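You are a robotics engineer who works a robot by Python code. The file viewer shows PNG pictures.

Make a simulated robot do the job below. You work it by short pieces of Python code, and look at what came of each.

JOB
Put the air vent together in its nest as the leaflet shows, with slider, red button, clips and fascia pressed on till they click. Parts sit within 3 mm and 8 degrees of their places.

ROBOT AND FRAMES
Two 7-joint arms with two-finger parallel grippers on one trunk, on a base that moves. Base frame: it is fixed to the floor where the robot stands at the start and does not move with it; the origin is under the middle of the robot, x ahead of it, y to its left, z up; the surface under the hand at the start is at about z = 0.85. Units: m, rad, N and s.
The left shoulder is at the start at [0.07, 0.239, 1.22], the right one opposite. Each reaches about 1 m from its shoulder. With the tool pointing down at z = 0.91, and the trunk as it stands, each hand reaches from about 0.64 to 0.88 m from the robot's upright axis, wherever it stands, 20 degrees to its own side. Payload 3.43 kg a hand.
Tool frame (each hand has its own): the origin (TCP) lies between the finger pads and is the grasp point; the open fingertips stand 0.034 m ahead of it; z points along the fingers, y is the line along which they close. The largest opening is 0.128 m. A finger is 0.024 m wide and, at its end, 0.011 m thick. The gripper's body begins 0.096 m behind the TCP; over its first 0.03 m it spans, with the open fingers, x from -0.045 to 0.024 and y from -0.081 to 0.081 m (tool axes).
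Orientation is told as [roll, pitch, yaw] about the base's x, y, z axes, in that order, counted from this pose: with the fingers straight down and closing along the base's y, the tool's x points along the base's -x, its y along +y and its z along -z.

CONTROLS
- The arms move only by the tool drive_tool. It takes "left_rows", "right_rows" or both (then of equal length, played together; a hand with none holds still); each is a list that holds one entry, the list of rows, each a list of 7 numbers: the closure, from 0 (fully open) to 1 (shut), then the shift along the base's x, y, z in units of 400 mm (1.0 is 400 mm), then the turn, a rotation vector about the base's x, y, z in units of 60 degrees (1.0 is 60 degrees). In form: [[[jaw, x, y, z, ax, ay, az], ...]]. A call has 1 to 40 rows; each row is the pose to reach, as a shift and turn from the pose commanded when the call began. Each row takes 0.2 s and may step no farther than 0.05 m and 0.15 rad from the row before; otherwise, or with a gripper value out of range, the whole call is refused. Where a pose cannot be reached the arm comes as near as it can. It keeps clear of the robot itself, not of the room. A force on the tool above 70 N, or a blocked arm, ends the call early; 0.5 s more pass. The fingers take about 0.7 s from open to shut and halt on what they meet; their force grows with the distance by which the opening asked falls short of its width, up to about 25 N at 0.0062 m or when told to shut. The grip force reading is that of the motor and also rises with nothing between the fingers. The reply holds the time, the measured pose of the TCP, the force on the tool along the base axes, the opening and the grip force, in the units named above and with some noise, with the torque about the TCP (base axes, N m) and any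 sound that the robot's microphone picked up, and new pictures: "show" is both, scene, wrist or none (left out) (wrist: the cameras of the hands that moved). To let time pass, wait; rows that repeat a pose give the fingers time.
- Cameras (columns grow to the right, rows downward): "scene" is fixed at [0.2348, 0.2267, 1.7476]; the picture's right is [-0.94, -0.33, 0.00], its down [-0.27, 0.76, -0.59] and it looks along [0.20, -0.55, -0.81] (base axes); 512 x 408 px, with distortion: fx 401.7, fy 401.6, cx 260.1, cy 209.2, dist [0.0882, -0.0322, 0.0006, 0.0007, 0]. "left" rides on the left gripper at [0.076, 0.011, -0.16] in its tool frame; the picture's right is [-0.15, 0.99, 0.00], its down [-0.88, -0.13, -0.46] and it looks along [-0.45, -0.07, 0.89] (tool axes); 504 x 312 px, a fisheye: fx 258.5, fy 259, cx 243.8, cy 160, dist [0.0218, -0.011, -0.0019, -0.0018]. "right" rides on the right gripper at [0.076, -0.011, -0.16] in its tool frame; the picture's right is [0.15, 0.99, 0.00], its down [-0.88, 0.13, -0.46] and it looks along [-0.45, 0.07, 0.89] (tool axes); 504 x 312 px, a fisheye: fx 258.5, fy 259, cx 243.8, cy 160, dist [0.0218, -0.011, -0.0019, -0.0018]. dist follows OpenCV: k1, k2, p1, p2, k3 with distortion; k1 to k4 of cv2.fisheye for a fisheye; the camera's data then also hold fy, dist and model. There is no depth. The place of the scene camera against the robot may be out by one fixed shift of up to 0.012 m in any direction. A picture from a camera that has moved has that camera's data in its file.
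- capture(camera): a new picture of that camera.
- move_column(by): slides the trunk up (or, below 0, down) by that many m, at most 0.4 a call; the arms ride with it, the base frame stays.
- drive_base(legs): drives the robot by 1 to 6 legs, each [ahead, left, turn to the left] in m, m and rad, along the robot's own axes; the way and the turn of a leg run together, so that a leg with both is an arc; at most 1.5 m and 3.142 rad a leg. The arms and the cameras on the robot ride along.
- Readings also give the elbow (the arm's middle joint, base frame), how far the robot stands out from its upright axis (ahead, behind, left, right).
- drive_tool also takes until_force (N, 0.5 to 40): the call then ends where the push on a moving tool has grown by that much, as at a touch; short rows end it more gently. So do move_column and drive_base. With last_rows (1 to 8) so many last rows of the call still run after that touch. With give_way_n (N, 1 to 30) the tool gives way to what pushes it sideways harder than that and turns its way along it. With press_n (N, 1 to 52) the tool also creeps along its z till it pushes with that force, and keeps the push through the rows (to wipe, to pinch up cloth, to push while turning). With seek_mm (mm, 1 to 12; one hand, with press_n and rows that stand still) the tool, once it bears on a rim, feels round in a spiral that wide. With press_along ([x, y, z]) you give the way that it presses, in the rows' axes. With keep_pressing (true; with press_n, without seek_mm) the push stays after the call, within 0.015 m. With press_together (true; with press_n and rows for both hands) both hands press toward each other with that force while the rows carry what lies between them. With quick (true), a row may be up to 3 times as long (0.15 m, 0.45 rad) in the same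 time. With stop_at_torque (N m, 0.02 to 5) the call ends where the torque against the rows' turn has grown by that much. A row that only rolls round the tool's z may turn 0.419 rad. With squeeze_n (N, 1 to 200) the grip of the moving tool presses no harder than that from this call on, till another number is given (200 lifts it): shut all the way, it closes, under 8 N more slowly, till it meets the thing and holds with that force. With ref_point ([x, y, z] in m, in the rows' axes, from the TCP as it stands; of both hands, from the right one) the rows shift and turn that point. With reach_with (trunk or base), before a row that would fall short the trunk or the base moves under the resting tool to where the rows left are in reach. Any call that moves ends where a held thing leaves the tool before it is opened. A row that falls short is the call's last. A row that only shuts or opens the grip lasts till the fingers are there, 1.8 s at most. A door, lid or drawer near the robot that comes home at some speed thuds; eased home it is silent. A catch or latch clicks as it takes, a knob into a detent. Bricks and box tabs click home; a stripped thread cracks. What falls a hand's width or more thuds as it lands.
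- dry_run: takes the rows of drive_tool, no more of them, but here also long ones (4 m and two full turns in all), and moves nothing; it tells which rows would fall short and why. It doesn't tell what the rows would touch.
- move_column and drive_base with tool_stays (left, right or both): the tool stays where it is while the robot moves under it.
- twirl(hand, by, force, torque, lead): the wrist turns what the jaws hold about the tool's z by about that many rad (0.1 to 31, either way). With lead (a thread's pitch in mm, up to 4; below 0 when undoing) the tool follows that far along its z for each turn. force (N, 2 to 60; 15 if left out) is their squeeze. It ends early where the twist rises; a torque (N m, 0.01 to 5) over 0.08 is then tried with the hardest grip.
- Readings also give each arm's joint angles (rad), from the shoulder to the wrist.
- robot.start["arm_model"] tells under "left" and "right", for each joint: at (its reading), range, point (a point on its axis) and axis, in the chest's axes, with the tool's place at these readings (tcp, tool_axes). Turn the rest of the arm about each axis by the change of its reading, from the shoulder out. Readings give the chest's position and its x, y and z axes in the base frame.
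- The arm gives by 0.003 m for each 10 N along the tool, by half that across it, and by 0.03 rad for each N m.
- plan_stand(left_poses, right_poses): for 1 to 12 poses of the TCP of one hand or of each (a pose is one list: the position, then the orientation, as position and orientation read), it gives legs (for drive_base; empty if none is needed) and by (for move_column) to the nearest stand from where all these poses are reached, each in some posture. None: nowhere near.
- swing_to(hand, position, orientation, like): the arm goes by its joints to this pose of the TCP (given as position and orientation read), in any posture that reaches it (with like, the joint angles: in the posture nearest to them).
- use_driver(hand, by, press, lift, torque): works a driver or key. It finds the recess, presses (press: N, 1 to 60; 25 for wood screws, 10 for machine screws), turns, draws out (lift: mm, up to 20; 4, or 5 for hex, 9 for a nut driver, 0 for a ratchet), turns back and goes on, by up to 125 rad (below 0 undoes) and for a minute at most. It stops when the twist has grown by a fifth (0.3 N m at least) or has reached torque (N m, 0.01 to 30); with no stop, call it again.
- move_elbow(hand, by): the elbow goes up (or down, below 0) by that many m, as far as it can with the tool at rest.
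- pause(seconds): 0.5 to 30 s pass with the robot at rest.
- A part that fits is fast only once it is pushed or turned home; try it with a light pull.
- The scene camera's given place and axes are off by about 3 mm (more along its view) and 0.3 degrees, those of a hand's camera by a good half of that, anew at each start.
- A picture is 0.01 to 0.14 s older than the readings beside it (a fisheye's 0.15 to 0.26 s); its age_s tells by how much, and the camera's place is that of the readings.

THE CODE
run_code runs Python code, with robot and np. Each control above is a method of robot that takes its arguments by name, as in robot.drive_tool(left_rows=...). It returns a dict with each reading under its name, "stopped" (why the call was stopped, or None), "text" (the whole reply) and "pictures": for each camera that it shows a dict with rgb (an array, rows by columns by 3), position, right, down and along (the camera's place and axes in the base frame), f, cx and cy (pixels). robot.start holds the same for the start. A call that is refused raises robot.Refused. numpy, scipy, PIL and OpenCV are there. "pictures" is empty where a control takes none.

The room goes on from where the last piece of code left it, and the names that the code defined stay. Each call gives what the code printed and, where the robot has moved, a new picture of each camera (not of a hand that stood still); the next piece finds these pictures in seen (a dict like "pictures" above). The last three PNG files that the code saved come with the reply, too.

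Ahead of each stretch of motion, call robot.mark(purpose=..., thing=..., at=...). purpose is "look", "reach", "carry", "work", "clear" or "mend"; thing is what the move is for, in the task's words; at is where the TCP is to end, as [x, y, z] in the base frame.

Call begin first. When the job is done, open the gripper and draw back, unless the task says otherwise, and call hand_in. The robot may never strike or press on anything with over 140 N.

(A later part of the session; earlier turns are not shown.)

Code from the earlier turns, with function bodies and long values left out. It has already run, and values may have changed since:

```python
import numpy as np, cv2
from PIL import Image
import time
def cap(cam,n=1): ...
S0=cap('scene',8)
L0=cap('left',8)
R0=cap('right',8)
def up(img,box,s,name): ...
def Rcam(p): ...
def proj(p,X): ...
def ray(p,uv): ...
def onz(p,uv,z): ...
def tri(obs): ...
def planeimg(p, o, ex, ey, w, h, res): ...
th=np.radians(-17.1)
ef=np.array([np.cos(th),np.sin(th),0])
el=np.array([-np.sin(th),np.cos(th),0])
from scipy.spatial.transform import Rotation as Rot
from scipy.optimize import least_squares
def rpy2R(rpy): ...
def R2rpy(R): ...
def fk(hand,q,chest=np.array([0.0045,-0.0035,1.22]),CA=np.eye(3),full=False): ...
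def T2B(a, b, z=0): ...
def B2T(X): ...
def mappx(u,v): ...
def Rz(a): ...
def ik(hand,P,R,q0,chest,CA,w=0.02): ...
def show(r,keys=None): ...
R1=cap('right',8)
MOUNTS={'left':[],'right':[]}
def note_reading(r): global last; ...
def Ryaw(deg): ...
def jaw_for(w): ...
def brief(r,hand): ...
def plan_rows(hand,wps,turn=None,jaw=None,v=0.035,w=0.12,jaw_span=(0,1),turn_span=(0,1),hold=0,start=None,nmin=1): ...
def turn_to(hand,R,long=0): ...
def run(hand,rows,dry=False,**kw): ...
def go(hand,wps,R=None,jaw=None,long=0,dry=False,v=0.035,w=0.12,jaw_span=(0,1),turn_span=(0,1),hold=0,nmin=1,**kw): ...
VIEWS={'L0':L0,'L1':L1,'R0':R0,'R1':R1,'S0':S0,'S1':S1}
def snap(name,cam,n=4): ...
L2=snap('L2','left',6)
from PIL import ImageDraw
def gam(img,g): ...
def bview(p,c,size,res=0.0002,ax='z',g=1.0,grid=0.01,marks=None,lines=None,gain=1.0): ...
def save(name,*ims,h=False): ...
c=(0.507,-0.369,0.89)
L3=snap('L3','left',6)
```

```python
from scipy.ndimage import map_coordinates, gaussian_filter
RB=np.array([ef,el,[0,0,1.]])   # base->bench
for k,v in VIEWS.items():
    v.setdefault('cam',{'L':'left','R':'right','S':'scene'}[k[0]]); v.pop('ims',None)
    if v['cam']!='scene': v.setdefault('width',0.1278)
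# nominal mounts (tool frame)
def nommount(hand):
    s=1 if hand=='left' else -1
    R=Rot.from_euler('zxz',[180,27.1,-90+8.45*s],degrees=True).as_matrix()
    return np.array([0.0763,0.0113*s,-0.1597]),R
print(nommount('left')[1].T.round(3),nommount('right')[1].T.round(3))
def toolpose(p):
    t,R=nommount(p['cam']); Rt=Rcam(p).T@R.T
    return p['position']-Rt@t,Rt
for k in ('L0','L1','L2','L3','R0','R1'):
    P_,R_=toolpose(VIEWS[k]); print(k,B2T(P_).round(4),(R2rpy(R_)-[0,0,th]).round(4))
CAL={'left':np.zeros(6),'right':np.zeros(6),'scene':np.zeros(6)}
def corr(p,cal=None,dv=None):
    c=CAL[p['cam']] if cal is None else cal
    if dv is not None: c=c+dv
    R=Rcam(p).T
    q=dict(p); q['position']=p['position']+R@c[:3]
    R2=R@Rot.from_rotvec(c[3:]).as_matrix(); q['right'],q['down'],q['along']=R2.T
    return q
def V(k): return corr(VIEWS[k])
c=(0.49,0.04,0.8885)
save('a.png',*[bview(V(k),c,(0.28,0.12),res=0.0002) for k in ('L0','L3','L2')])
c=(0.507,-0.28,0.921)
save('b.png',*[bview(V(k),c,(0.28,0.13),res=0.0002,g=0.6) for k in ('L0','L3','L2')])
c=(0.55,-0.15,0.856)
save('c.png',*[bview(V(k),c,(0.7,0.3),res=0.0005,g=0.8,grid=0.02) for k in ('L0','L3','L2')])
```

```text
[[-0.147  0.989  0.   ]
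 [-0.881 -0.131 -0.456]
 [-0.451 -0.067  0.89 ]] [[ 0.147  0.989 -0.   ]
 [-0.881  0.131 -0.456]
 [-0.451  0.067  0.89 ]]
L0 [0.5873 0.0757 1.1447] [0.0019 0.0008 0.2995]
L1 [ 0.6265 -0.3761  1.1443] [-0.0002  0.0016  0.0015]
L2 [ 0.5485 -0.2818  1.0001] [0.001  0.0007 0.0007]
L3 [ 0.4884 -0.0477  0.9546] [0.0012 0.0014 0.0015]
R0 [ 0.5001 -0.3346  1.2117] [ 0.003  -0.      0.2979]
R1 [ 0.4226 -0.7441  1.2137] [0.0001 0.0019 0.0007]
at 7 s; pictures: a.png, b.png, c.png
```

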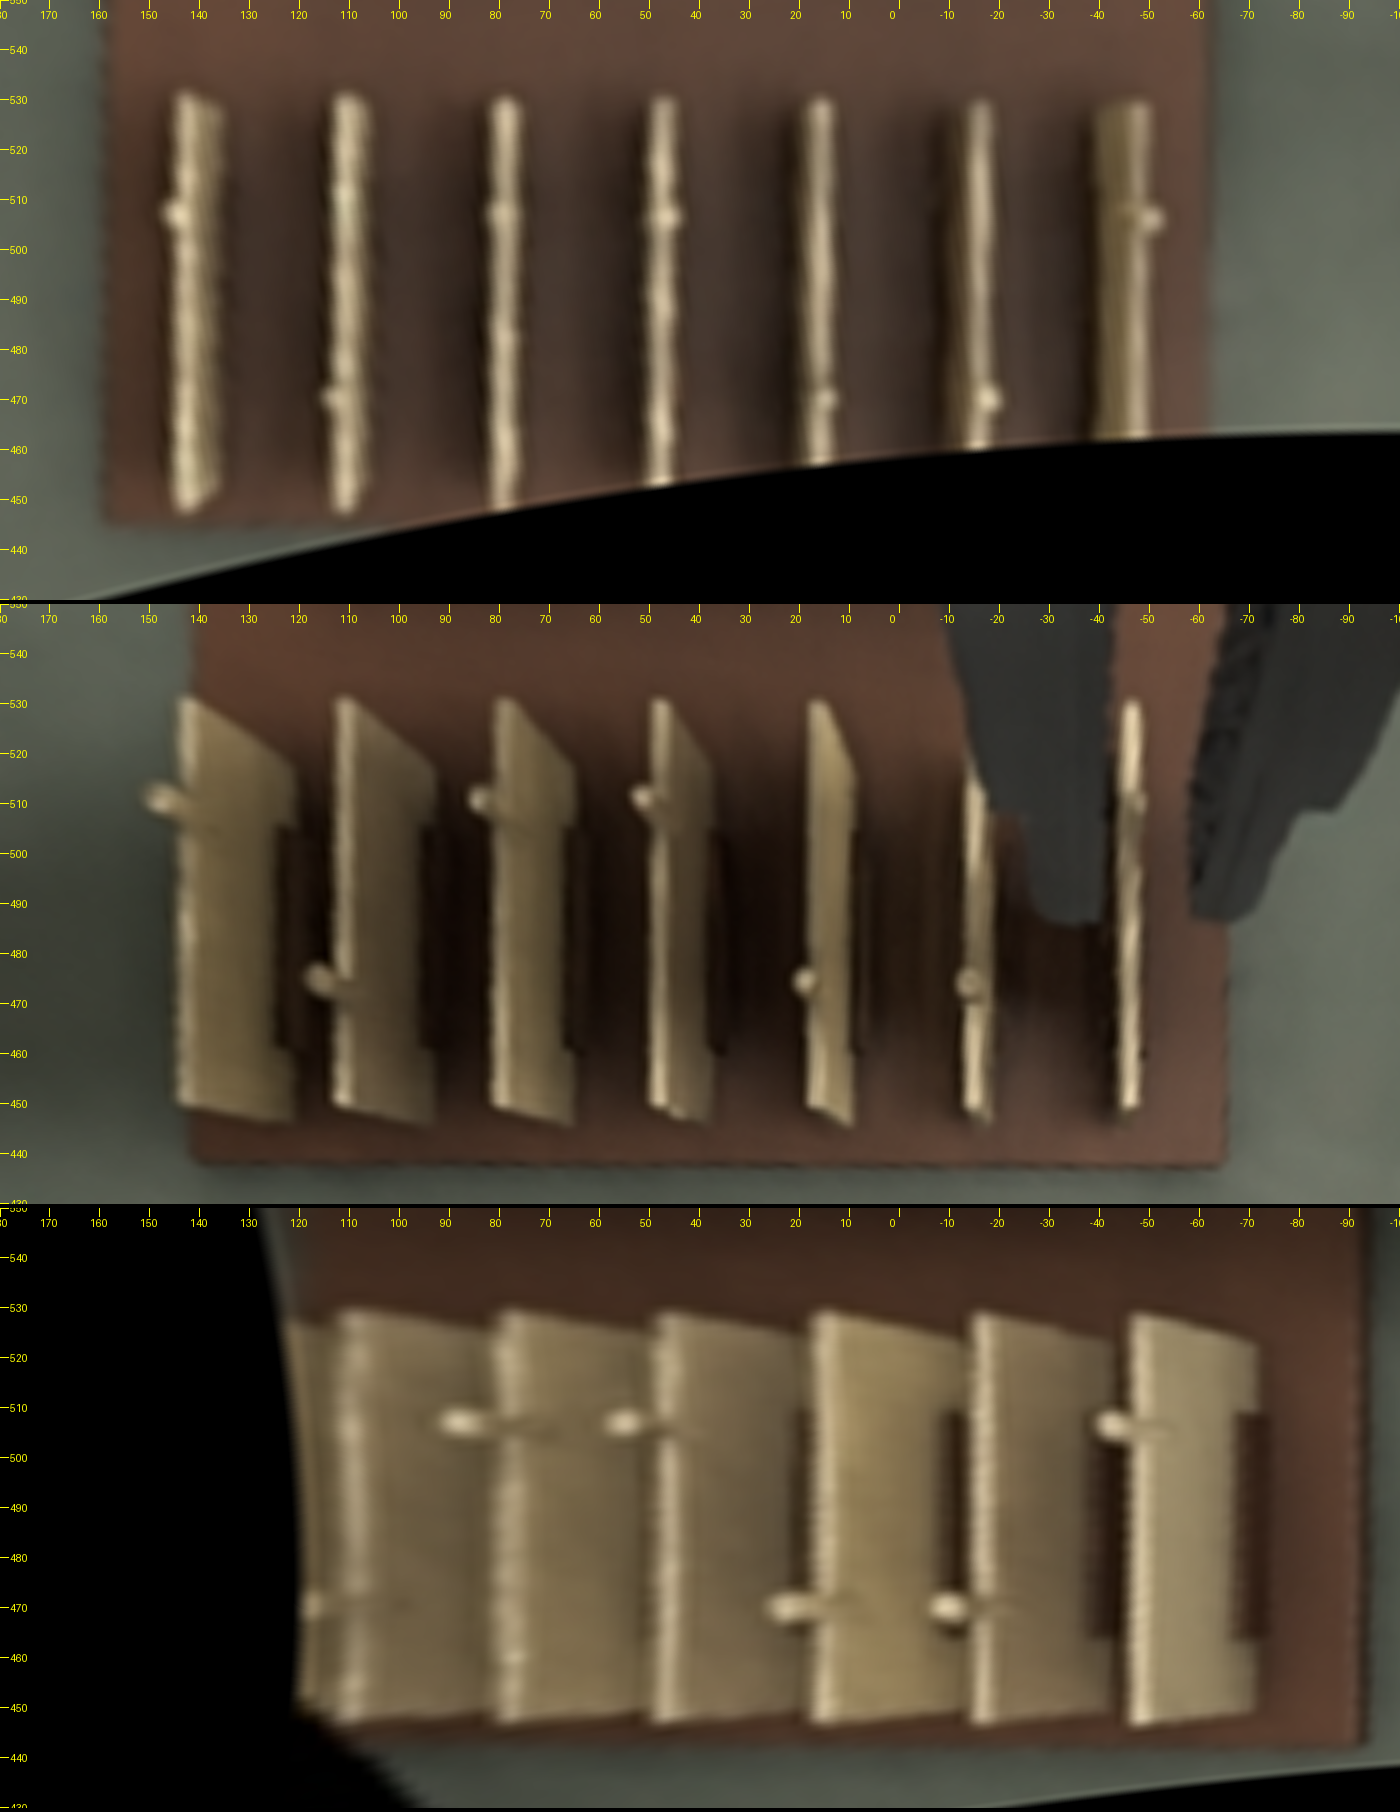

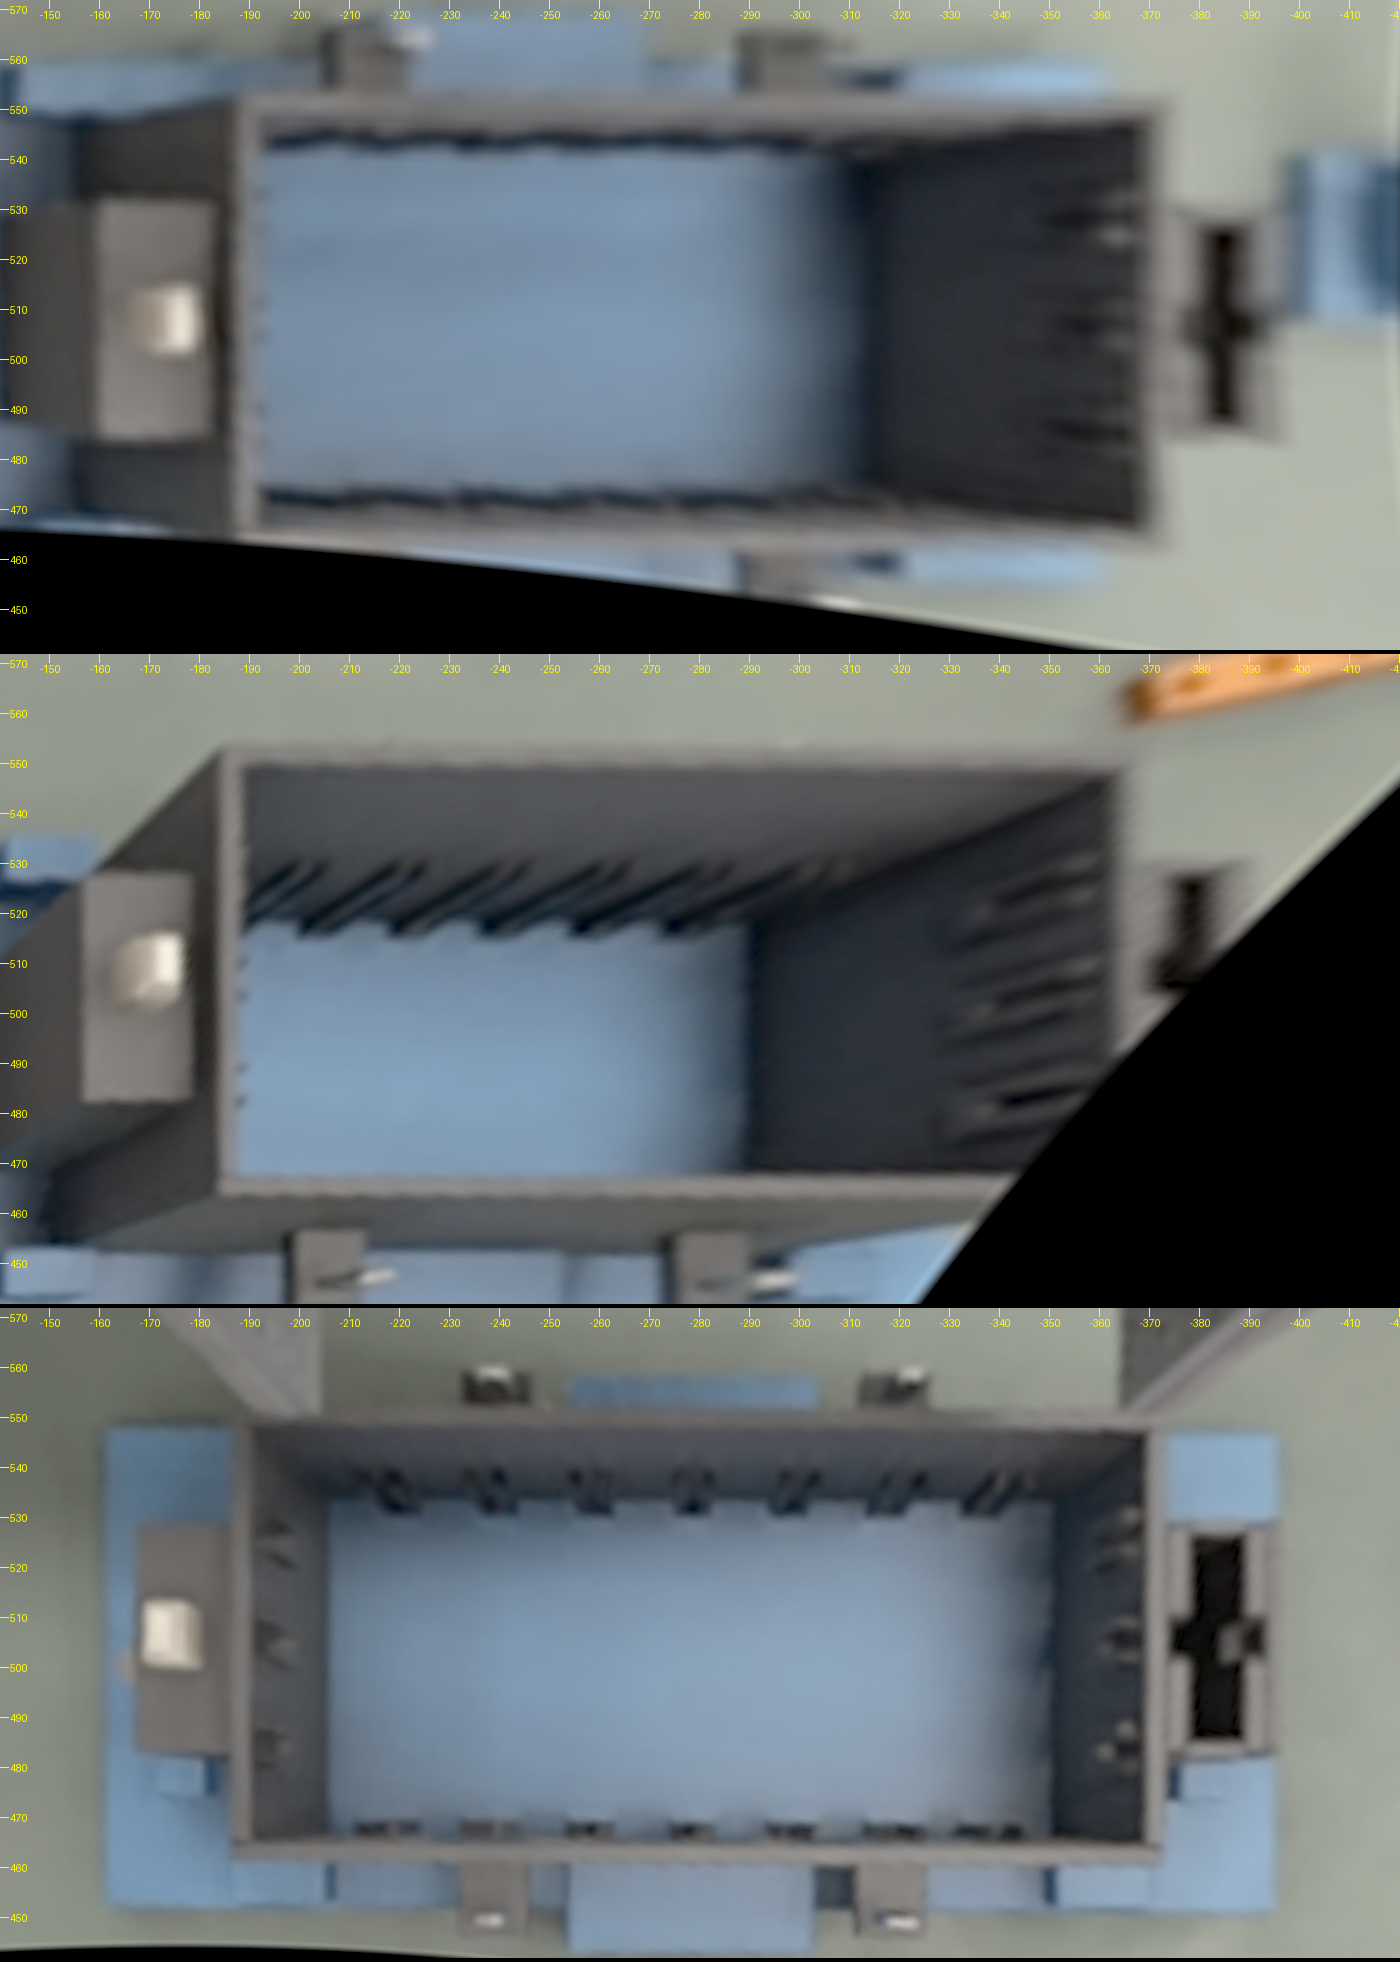

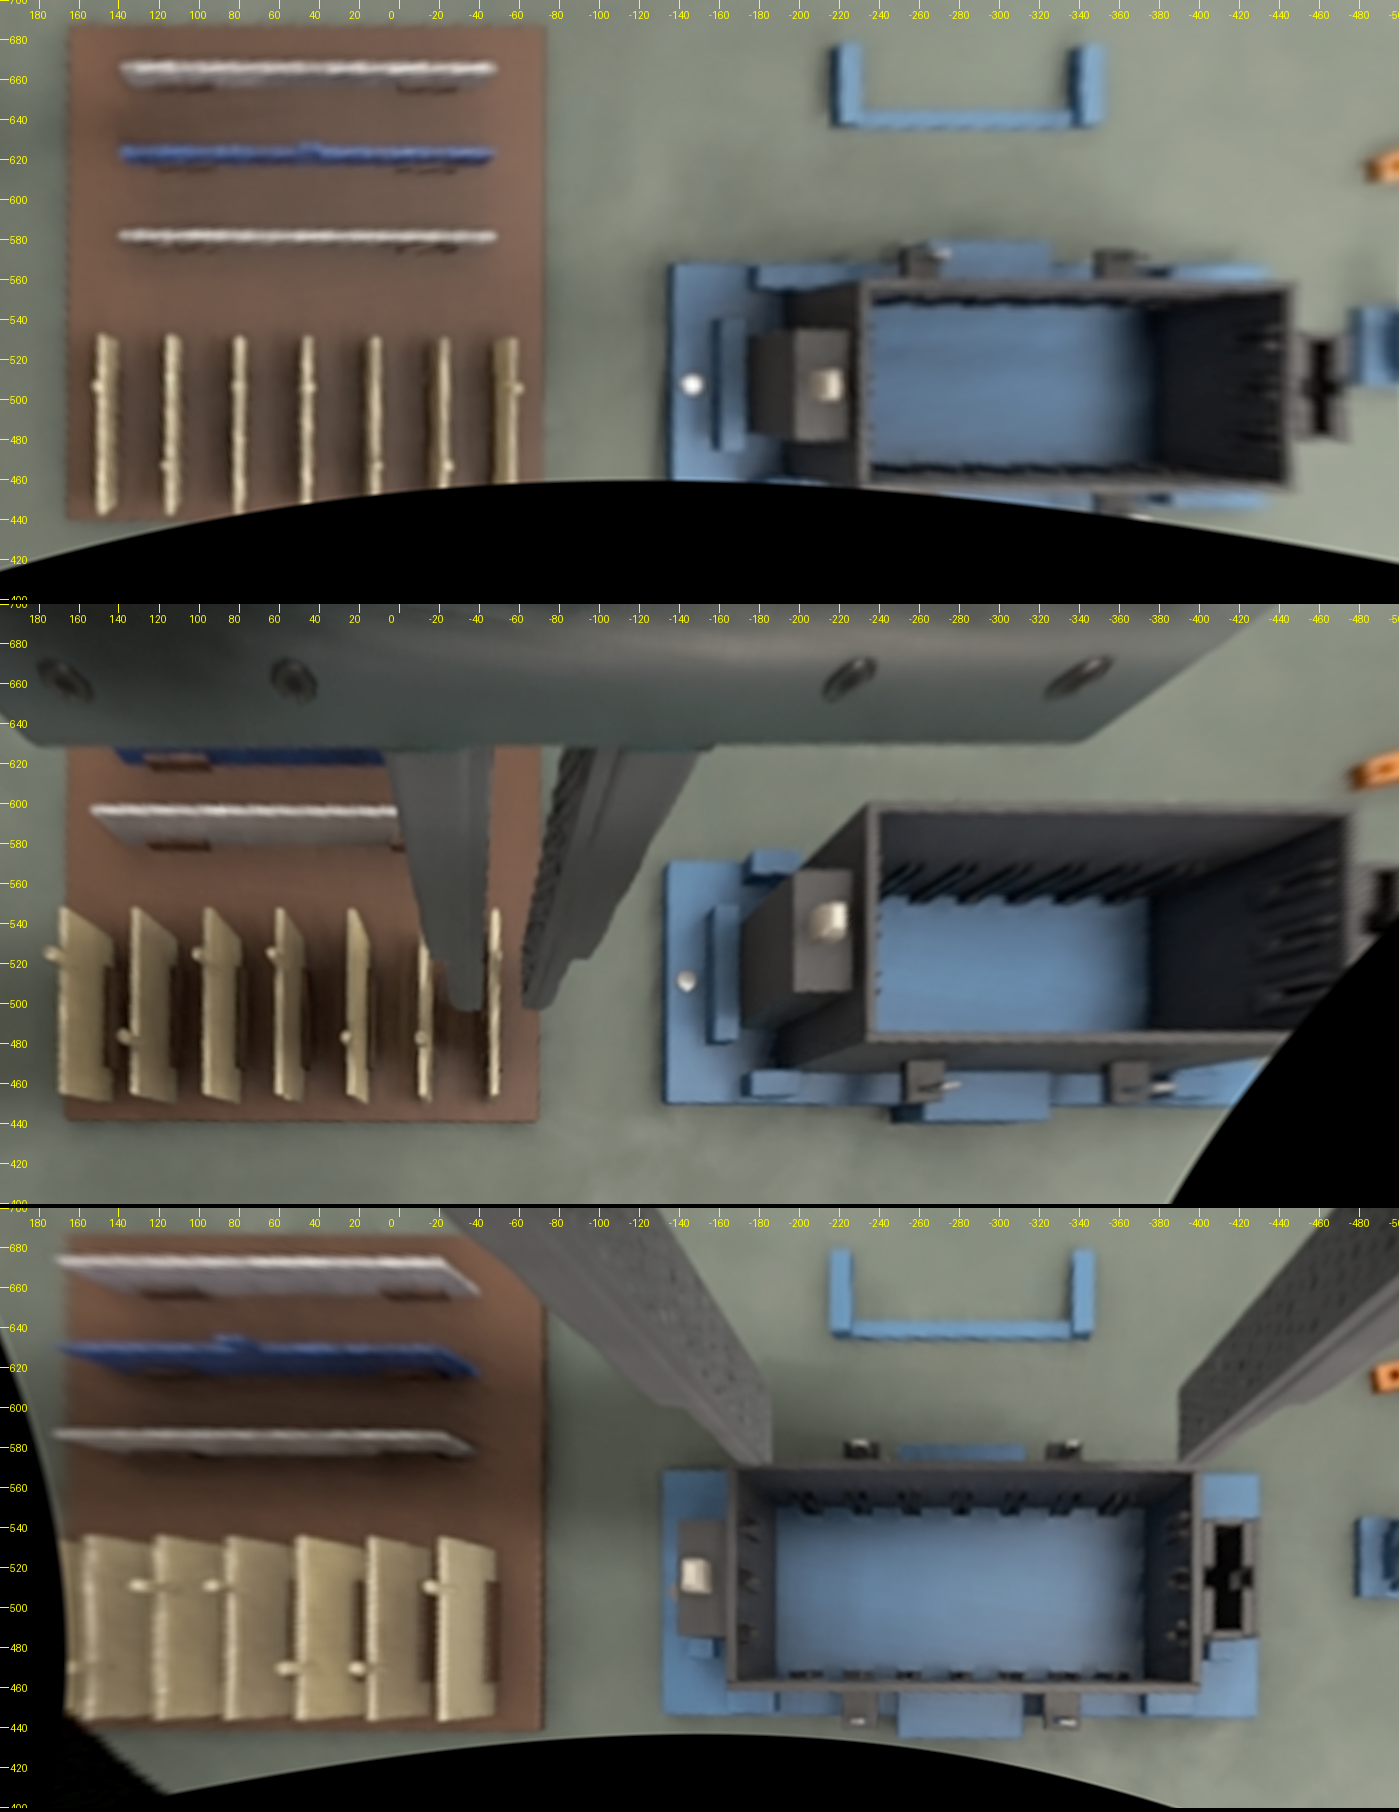

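```python
from scipy.sparse import lil_matrix
# geometry in mm, bench coords
G=dict(psi=0.,tpsi=0.,hpsi=0.,
 ta0=440.,ta1=686.,tb0=-71.,tb1=165.,tz=854.,
 vL=81.,vT=3.,vz=888.5,vz0=858.,
 sL=177.,sT=3.,sz=878.,
 na=508.,nb=-281.,nA=120.,nB=295.,nz=858.,
 ha=507.,hb=-280.,hA=89.,hB=184.,hw=3.,hz=922.,hz0=866.,
 lA=48.,lB=24.,lz=911.,lo=1.,
 rA=47.,rB=23.,rz=922.,
 ua0=636.,ua1=679.,ub=-282.,uB=130.,uw=9.,uz=860.,uw2=7.,
 gA=14.,gB=15.,gb=45.,gz=888.)
for i in range(7): G[f'va{i}']=488.7; G[f'vb{i}']=-47.3+31.6*i
for i in range(3): G[f'sa{i}']=577.5+40*i; G[f'sb{i}']=47.
def bx(name,a0,a1,b0,b1,z0,z1,psi=0.,piv=None,edges='top',skip=()):
    c=np.array([(a0+a1)/2,(b0+b1)/2,(z0+z1)/2]); R=np.array([[np.cos(psi),-np.sin(psi),0],[np.sin(psi),np.cos(psi),0],[0,0,1]])
    if piv is not None:
        pv=np.array([piv[0],piv[1],0]); c=pv+R@(c-pv)
    return dict(name=name,c=c,h=np.abs([(a1-a0)/2,(b1-b0)/2,(z1-z0)/2]),R=R,edges=edges,skip=skip)
def fixed_boxes(g):
    B=[]; ps=np.radians(g['psi']); tp=np.radians(g['tpsi']); hp=np.radians(g['hpsi'])
    B.append(bx('tray',g['ta0'],g['ta1'],g['tb0'],g['tb1'],850,g['tz'],tp,(560,47)))
    for i in range(7):
        B.append(bx(f'v{i}',g[f'va{i}']-g['vL']/2,g[f'va{i}']+g['vL']/2,g[f'vb{i}']-g['vT']/2,g[f'vb{i}']+g['vT']/2,g['vz0'],g['vz'],tp,None,'topvert'))
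    for i in range(3):
        B.append(bx(f's{i}',g[f'sa{i}']-g['sT']/2,g[f'sa{i}']+g['sT']/2,g[f'sb{i}']-g['sL']/2,g[f'sb{i}']+g['sL']/2,g['vz0'],g['sz'],tp,None,'topvert'))
    B.append(bx('nest',g['na']-g['nA']/2,g['na']+g['nA']/2,g['nb']-g['nB']/2,g['nb']+g['nB']/2,850,g['nz'],ps))
    for s in(-1,1): B.append(bx('nblk',g['na']+s*47,g['na']+s*71,g['nb']-32,g['nb']+32,850,868,ps,(g['na'],g['nb']),None))
    for s in(-1,1):
        for t in (-1,1): B.append(bx('nblk',g['na']+s*47,g['na']+s*60,g['nb']+t*80,g['nb']+t*108,850,868,ps,(g['na'],g['nb']),None))
    a,b,A,Bb,w=g['ha'],g['hb'],g['hA']/2,g['hB']/2,g['hw']; pv=(a,b)
    B.append(bx('wfar',a+A-w,a+A,b-Bb,b+Bb,g['hz0'],g['hz'],hp,pv,'longb'))
    B.append(bx('wnear',a-A,a-A+w,b-Bb,b+Bb,g['hz0'],g['hz'],hp,pv,'longb'))
    B.append(bx('wleft',a-A,a+A,b+Bb-w,b+Bb,g['hz0'],g['hz'],hp,pv,'longa'))
    B.append(bx('wright',a-A,a+A,b-Bb,b-Bb+w,g['hz0'],g['hz'],hp,pv,'longa'))
    B.append(bx('lblk',a-g['lA']/2,a+g['lA']/2,b+Bb,b+Bb+g['lB'],g['hz0'],g['lz'],hp,pv,'top',('b-',)))
    B.append(bx('peg',a-8,a+8,b+Bb+6,b+Bb+19,g['lz'],g['lz']+12,hp,pv,None))
    B.append(bx('rblk',a-g['rA']/2,a+g['rA']/2,b-Bb-g['rB'],b-Bb,g['hz0']+10,g['rz'],hp,pv,'top',('b+',)))
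    for s in(-1,1):
        for t in (-1,1):
            B.append(bx('lug',a+s*A,a+s*(A+g['gA']),b+t*g['gb']-g['gB']/2,b+t*g['gb']+g['gB']/2,g['gz']-4,g['gz'],hp,pv,None))
    u=(g['ua0'],g['ub'])
    B.append(bx('u0',g['ua0'],g['ua0']+g['uw2'],g['ub']-g['uB']/2+g['uw'],g['ub']+g['uB']/2-g['uw'],850,g['uz'],ps,u,None))
    for s in(-1,1): B.append(bx('u1',g['ua0'],g['ua1'],g['ub']+s*g['uB']/2,g['ub']+s*(g['uB']/2-g['uw']),850,g['uz'],ps,u,None))
    return B
extra_boxes=lambda g:[]
def boxes(g): return fixed_boxes(g)+extra_boxes(g)
def benchcam(p):
    return B2T(p['position'])*1000, RB@Rcam(p).T
def applyd(C,R,d): return C+R@d[:3], R@Rot.from_rotvec(d[3:]/1000).as_matrix()
def cproj(p,c):
    d=p['dist']
    if p['model']=='fisheye':
        r=np.hypot(c[:,0],c[:,1]); t=np.arctan2(r,c[:,2]); t2=t*t
        s=t*(1+t2*(d[0]+t2*(d[1]+t2*(d[2]+t2*d[3]))))/np.maximum(r,1e-9); x=c[:,0]*s; y=c[:,1]*s
    else:
        a=c[:,0]/c[:,2]; b=c[:,1]/c[:,2]; r2=a*a+b*b; k=1+d[0]*r2+d[1]*r2**2
        x=a*k+2*d[2]*a*b+d[3]*(r2+2*a*a); y=b*k+d[2]*(r2+2*b*b)+2*d[3]*a*b
    return np.stack([p['f']*x+p['cx'],p['fy']*y+p['cy']],-1)
def hit(C,X,b,m=0.):
    o_=(C-b['c'])@b['R']; d=(X-C)@b['R']; d=np.where(np.abs(d)<1e-9,1e-9,d)
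    h=b['h']+m
    t1=(-h-o_)/d; t2=(h-o_)/d
    tn=np.minimum(t1,t2).max(1); tf=np.maximum(t1,t2).min(1)
    return (tn<tf)&(tn<1-1e-3)&(tf>0)
def gripper_boxes(p):
    # in camera coordinates (mm)
    t,R=nommount(p['cam']); t=t*1000; w=p['width']*500; out=[]
    L=[(-15,15,w-2,w+15,-5,37),(-15,15,-w-15,-w+2,-5,37),(-20,20,w-2,w+26,-100,8),(-20,20,-w-26,-w+2,-100,8),(-60,28,-110,110,-125,-92)]+list(p.get('held',[]))
    for l in L:
        b=bx('g',*l); b['c']=R.T@(b['c']-t); b['R']=R.T; out.append(b)
    return out
EDG=[]
for ax_ in range(3):
    o1,o2=[i for i in range(3) if i!=ax_]
    for s1 in(-1,1):
        for s2 in(-1,1):
            u=np.zeros(3); u[o1]=s1; u[o2]=s2; EDG.append((ax_,u))
def edge_ok(b,ax_,u):
    e=b['edges']
    if e is None: return False
    top=u[2]==1
    for sk in b['skip']:
        if u['abz'.index(sk[0])]==(1 if sk[1]=='+' else -1): return False
    if e=='all': return True
    if e=='top': return top
    if e=='topvert': return top or ax_==2
    if e=='longb': return top and ax_==1
    if e=='longa': return top and ax_==0
DV={}   # per view pose correction (mm, mrad in camera axes)
MC={'left':np.zeros(6),'right':np.zeros(6),'scene':np.zeros(6)}
def campose(k,dv=None,mc=None):
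    p=VIEWS[k]; C,R=benchcam(p)
    d=(MC[p['cam']] if mc is None else mc)+(DV.get(k,np.zeros(6)) if dv is None else dv)
    return applyd(C,R,d)
def V(k):
    C,R=campose(k); q=dict(VIEWS[k]); q['position']=T2B(*(C/1000)); q['right'],q['down'],q['along']=(RB.T@R).T; return q
def observe(k,g,rng=2.5,step=2.0,minG=5,only=None):
    p=VIEWS[k]; C,R=campose(k); Bs=boxes(g); gone=p.get('gone',())
    pres=[not any(b['name']==n for n in gone) and (not b.get('need') or b['name'] in p.get('has',())) for b in Bs]
    img=p['rgb'].astype(np.float32); H,W=img.shape[:2]
    I=[];U=[];T=[]
    for i,b in enumerate(Bs):
        if not pres[i] or (only and not only(b['name'])): continue
        for ax_,u in EDG:
            if not edge_ok(b,ax_,u): continue
            e=np.eye(3)[ax_]
            mid=b['c']+b['R']@(b['h']*u); dist=np.linalg.norm(mid-C)
            L=2*b['h'][ax_]*p['f']/dist
            if L<5: continue
            n=max(2,int(L/step)); mg=min(0.5,2*2.0/L)
            if b['edges'] in('longa','longb'): mg+=4/b['h'][ax_]
            for s in np.linspace(-1+mg,1-mg,n): I.append(i); U.append(u+s*e); T.append(b['R']@e)
    if not I: return None
    I=np.array(I);U=np.array(U);T=np.array(T)
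    cs=np.array([b['c'] for b in Bs]);hs=np.array([b['h'] for b in Bs]);Rs=np.array([b['R'] for b in Bs])
    X=cs[I]+np.einsum('nij,nj->ni',Rs[I],hs[I]*U)
    c=(X-C)@R; uv=cproj(p,c); t=cproj(p,(X+T*0.5-C)@R)-uv; tl=np.linalg.norm(t,axis=1); t/=np.maximum(tl,1e-9)[:,None]; n=np.c_[-t[:,1],t[:,0]]
    ok=(c[:,2]>20)&(uv[:,0]>6)&(uv[:,0]<W-7)&(uv[:,1]>5)&(uv[:,1]<H-6)&(tl>0.25*0.5*p['f']/np.linalg.norm(c,axis=1))
    if p['model']=='fisheye': ok&=np.arctan2(np.hypot(c[:,0],c[:,1]),c[:,2])<0.98
    for i,b in enumerate(Bs):
        if pres[i]:
            ok&=~(hit(C,X,b,-0.05))
            if b['edges'] is None: ok&=~hit(C,X,b,1.5)
    if p['cam']!='scene':
        for b in gripper_boxes(p): ok&=~hit(np.zeros(3),c*1.0,b,0)
    if 'mask' in p: ok&=p['mask'][np.clip(uv[:,1].astype(int),0,H-1),np.clip(uv[:,0].astype(int),0,W-1)]
    I,U,uv,n,t=I[ok],U[ok],uv[ok],n[ok],t[ok]
    if len(I)==0: return None
    s=np.arange(-rng-1,rng+1.01,0.125)
    prof=0
    for dt in(-1,0,1):
        Q=uv[:,None,:]+s[None,:,None]*n[:,None,:]+dt*t[:,None,:]
        prof=prof+np.stack([map_coordinates(img[...,ch],[Q[...,1],Q[...,0]],order=3,mode='nearest') for ch in range(3)],-1)/3
    gr=np.linalg.norm(prof[:,8:]-prof[:,:-8],axis=2); ss=s[4:-4]
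    pk=np.zeros_like(gr,bool); pk[:,1:-1]=(gr[:,1:-1]>gr[:,:-2])&(gr[:,1:-1]>=gr[:,2:])
    pk&=(gr>0.3*gr.max(1,keepdims=True))&(gr>minG)&(np.abs(ss)<=rng)
    sc=np.where(pk,gr*np.exp(-0.5*(ss/(0.5*rng))**2),0); j=sc.argmax(1); ar=np.arange(len(j)); good=sc[ar,j]>0
    j=np.clip(j,1,len(ss)-2); y0,y1,y2=gr[ar,j-1],gr[ar,j],gr[ar,j+1]
    off=ss[j]+0.125*0.5*(y0-y2)/np.minimum(y0-2*y1+y2,-1e-9)
    wgt=np.clip(y1/25,0.2,1)
    return dict(k=k,I=I[good],U=U[good],m=(uv+off[:,None]*n)[good],n=n[good],w=wgt[good],off=off[good])
def overlay(k,g,box=None,s=4,obs=None,gm=0.7):
    p=VIEWS[k]; img=gam(p['rgb'],gm); box=box or (0,0,img.shape[1],min(img.shape[0],230) if p['cam']!='scene' else img.shape[0]); x0,y0,x1,y1=box
    Im=Image.fromarray(img[y0:y1,x0:x1]).resize((int((x1-x0)*s),int((y1-y0)*s)),Image.BICUBIC); D=ImageDraw.Draw(Im)
    ob=obs or observe(k,g,1.5); C,R=campose(k); Bs=boxes(g)
    X=np.array([Bs[i]['c']+Bs[i]['R']@(Bs[i]['h']*u) for i,u in zip(ob['I'],ob['U'])]); uv=cproj(p,(X-C)@R)
    for q,m in zip(uv,ob['m']):
        a=((m[0]-x0+.5)*s,(m[1]-y0+.5)*s); D.ellipse([a[0]-1.5,a[1]-1.5,a[0]+.5,a[1]+.5],fill=(0,255,0))
        a=((q[0]-x0+.5)*s,(q[1]-y0+.5)*s); D.ellipse([a[0]-1.5,a[1]-1.5,a[0]+.5,a[1]+.5],fill=(255,0,0))
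    return np.array(Im)
def fit(keys,free,rngs=(3,2,1.5),mounts=(),views=None,sig=None,verbose=True,only=None,vs=(1.0,2.0)):
    global G
    views=keys if views is None else views; sig=sig or {}
    g0=dict(G)
    for rng in rngs:
        obs=[o_ for o_ in (observe(k,G,rng,only=only) for k in keys) if o_ is not None]
        x0=np.r_[[G[f] for f in free],np.ravel([MC[m] for m in mounts]),np.ravel([DV.get(k,np.zeros(6)) for k in views])]
        nf=len(free); nm=6*len(mounts); cache={}
        def unpack(x):
            g=dict(G); g.update(zip(free,x[:nf])); mc=dict(MC); mc.update({m:x[nf+6*i:nf+6*i+6] for i,m in enumerate(mounts)})
            dv=dict(DV); dv.update({k:x[nf+nm+6*i:nf+nm+6*i+6] for i,k in enumerate(views)}); return g,mc,dv
        def parts(x):
            g,mc,dv=unpack(x); key=x[:nf].tobytes()
            if cache.get('k')!=key:
                Bs=boxes(g); cs=np.array([b['c'] for b in Bs]);hs=np.array([b['h'] for b in Bs]);Rs=np.array([b['R'] for b in Bs])
                cache['k']=key; cache['X']=[cs[o_['I']]+np.einsum('nij,nj->ni',Rs[o_['I']],hs[o_['I']]*o_['U']) for o_ in obs]; cache['r']={}
            out=[]
            for o_,X in zip(obs,cache['X']):
                k=o_['k']; p=VIEWS[k]; d=mc[p['cam']]+dv.get(k,np.zeros(6)); kk=(k,d.tobytes())
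                if kk not in cache['r']:
                    if 'bc' not in p: p['bc']=benchcam(p)
                    C,R=applyd(*p['bc'],d); cache['r'][kk]=((cproj(p,(X-C)@R)-o_['m'])*o_['n']).sum(1)
                out.append(cache['r'][kk])
            return out,g,mc,dv
        def res(x):
            out,g,mc,dv=parts(x); rr=[]
            for o_,e in zip(obs,out):
                e=np.sign(e)*0.35*np.sqrt(np.log1p((e/0.35)**2)); rr.append(e*o_['w']/0.6)
            rr.append(np.array([(g[f]-g0[f])/sig.get(f,0.5 if 'psi' in f else 4) for f in free]))
            for m in mounts: rr.append(mc[m]/(np.array([8,8,8,5,5,5]) if m=='scene' else np.array([1.5,1.5,1.5,2.5,2.5,2.5])))
            for k in views: rr.append(dv[k]/np.array([vs[0]]*3+[vs[1]]*3))
            return np.concatenate(rr)
        s=least_squares(res,x0,max_nfev=12,diff_step=None,x_scale=1.0,method='lm' if len(x0)<8 else 'trf')
        out,g,mc,dv=parts(s.x); G=g; MC.update(mc); DV.update(dv)
    cov=np.linalg.inv(s.jac.T@s.jac); sd=np.sqrt(np.diag(cov))
    if verbose:
        print(' '.join(f'{f}={G[f]:.2f}({sd[i]:.2f})' for i,f in enumerate(free)))
        for m in mounts: print(m,MC[m].round(2))
        for o_,e in zip(obs,out): print(o_['k'],len(e),'med|e| %.2f'%np.median(np.abs(e)),DV.get(o_['k'],np.zeros(6)).round(2))
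    return s
t=time.time()
KEYS=['L0','L1','L2','L3','R0','R1']
free=[f for f in G if f[0] not in 'ug' and f not in('lo','vz0','hz0')]
fit(KEYS,free,rngs=(4,3,2,1.5),mounts=('left','right'))
print(time.time()-t)
save('a.png',overlay('L3',G,(0,40,450,230),4)); save('b.png',overlay('L2',G,(90,0,504,190),4)); save('c.png',overlay('R0',G,(170,20,450,220),6))
```

```text
psi=-0.25(0.09) tpsi=-0.26(0.09) hpsi=-0.23(0.09) ta0=438.79(0.85) ta1=688.19(0.98) tb0=-74.11(0.82) tb1=167.27(1.03) tz=853.23(1.10) vL=82.04(0.19) vT=3.54(0.06) vz=885.81(1.05) sL=175.40(0.72) sT=4.09(0.08) sz=879.37(1.10) na=507.05(0.85) nb=-281.21(0.82) nA=118.77(0.28) nB=291.91(0.53) nz=859.51(1.06) ha=506.99(0.82) hb=-280.96(0.82) hA=83.65(0.18) hB=178.81(0.34) hw=0.00(0.05) hz=920.24(1.01) lA=48.60(0.36) lB=26.70(0.14) lz=912.18(1.03) rA=43.79(0.46) rB=19.64(0.26) rz=926.90(1.18) va0=488.49(0.83) vb0=-48.42(0.81) va1=488.54(0.84) vb1=-16.69(0.82) va2=488.47(0.84) vb2=15.14(0.84) va3=488.88(0.86) vb3=47.09(0.86) va4=488.91(0.87) vb4=78.92(0.89) va5=489.09(0.89) vb5=110.86(0.92) va6=489.30(0.91) vb6=142.64(0.95) sa0=578.11(0.87) sb0=46.29(1.00) sa1=617.91(0.90) sb1=45.97(1.00) sa2=657.45(0.93) sb2=46.04(1.10)
left [-1.57 -0.42  0.16 -0.19 -0.31  0.06]
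right [ 1.74  1.42  0.85 -1.03  0.31 -1.58]
L0 1012 med|e| 0.14 [ 0.82 -0.12  0.77  0.56  0.91  0.5 ]
L1 725 med|e| 0.12 [-1.67  0.26 -0.7  -1.31  0.62  1.06]
L2 1411 med|e| 0.12 [ 0.52  0.35  1.47 -0.44  0.23 -0.21]
L3 1222 med|e| 0.14 [-0.37 -0.67 -1.47  1.06 -1.96 -1.31]
R0 807 med|e| 0.15 [ 0.59  0.79  0.46  0.73 -0.16 -1.5 ]
R1 653 med|e| 0.23 [ 0.18 -0.16 -0.08 -1.38  0.36  0.48]
24.455003261566162
at 7 s; pictures: a.png, b.png, c.png
```

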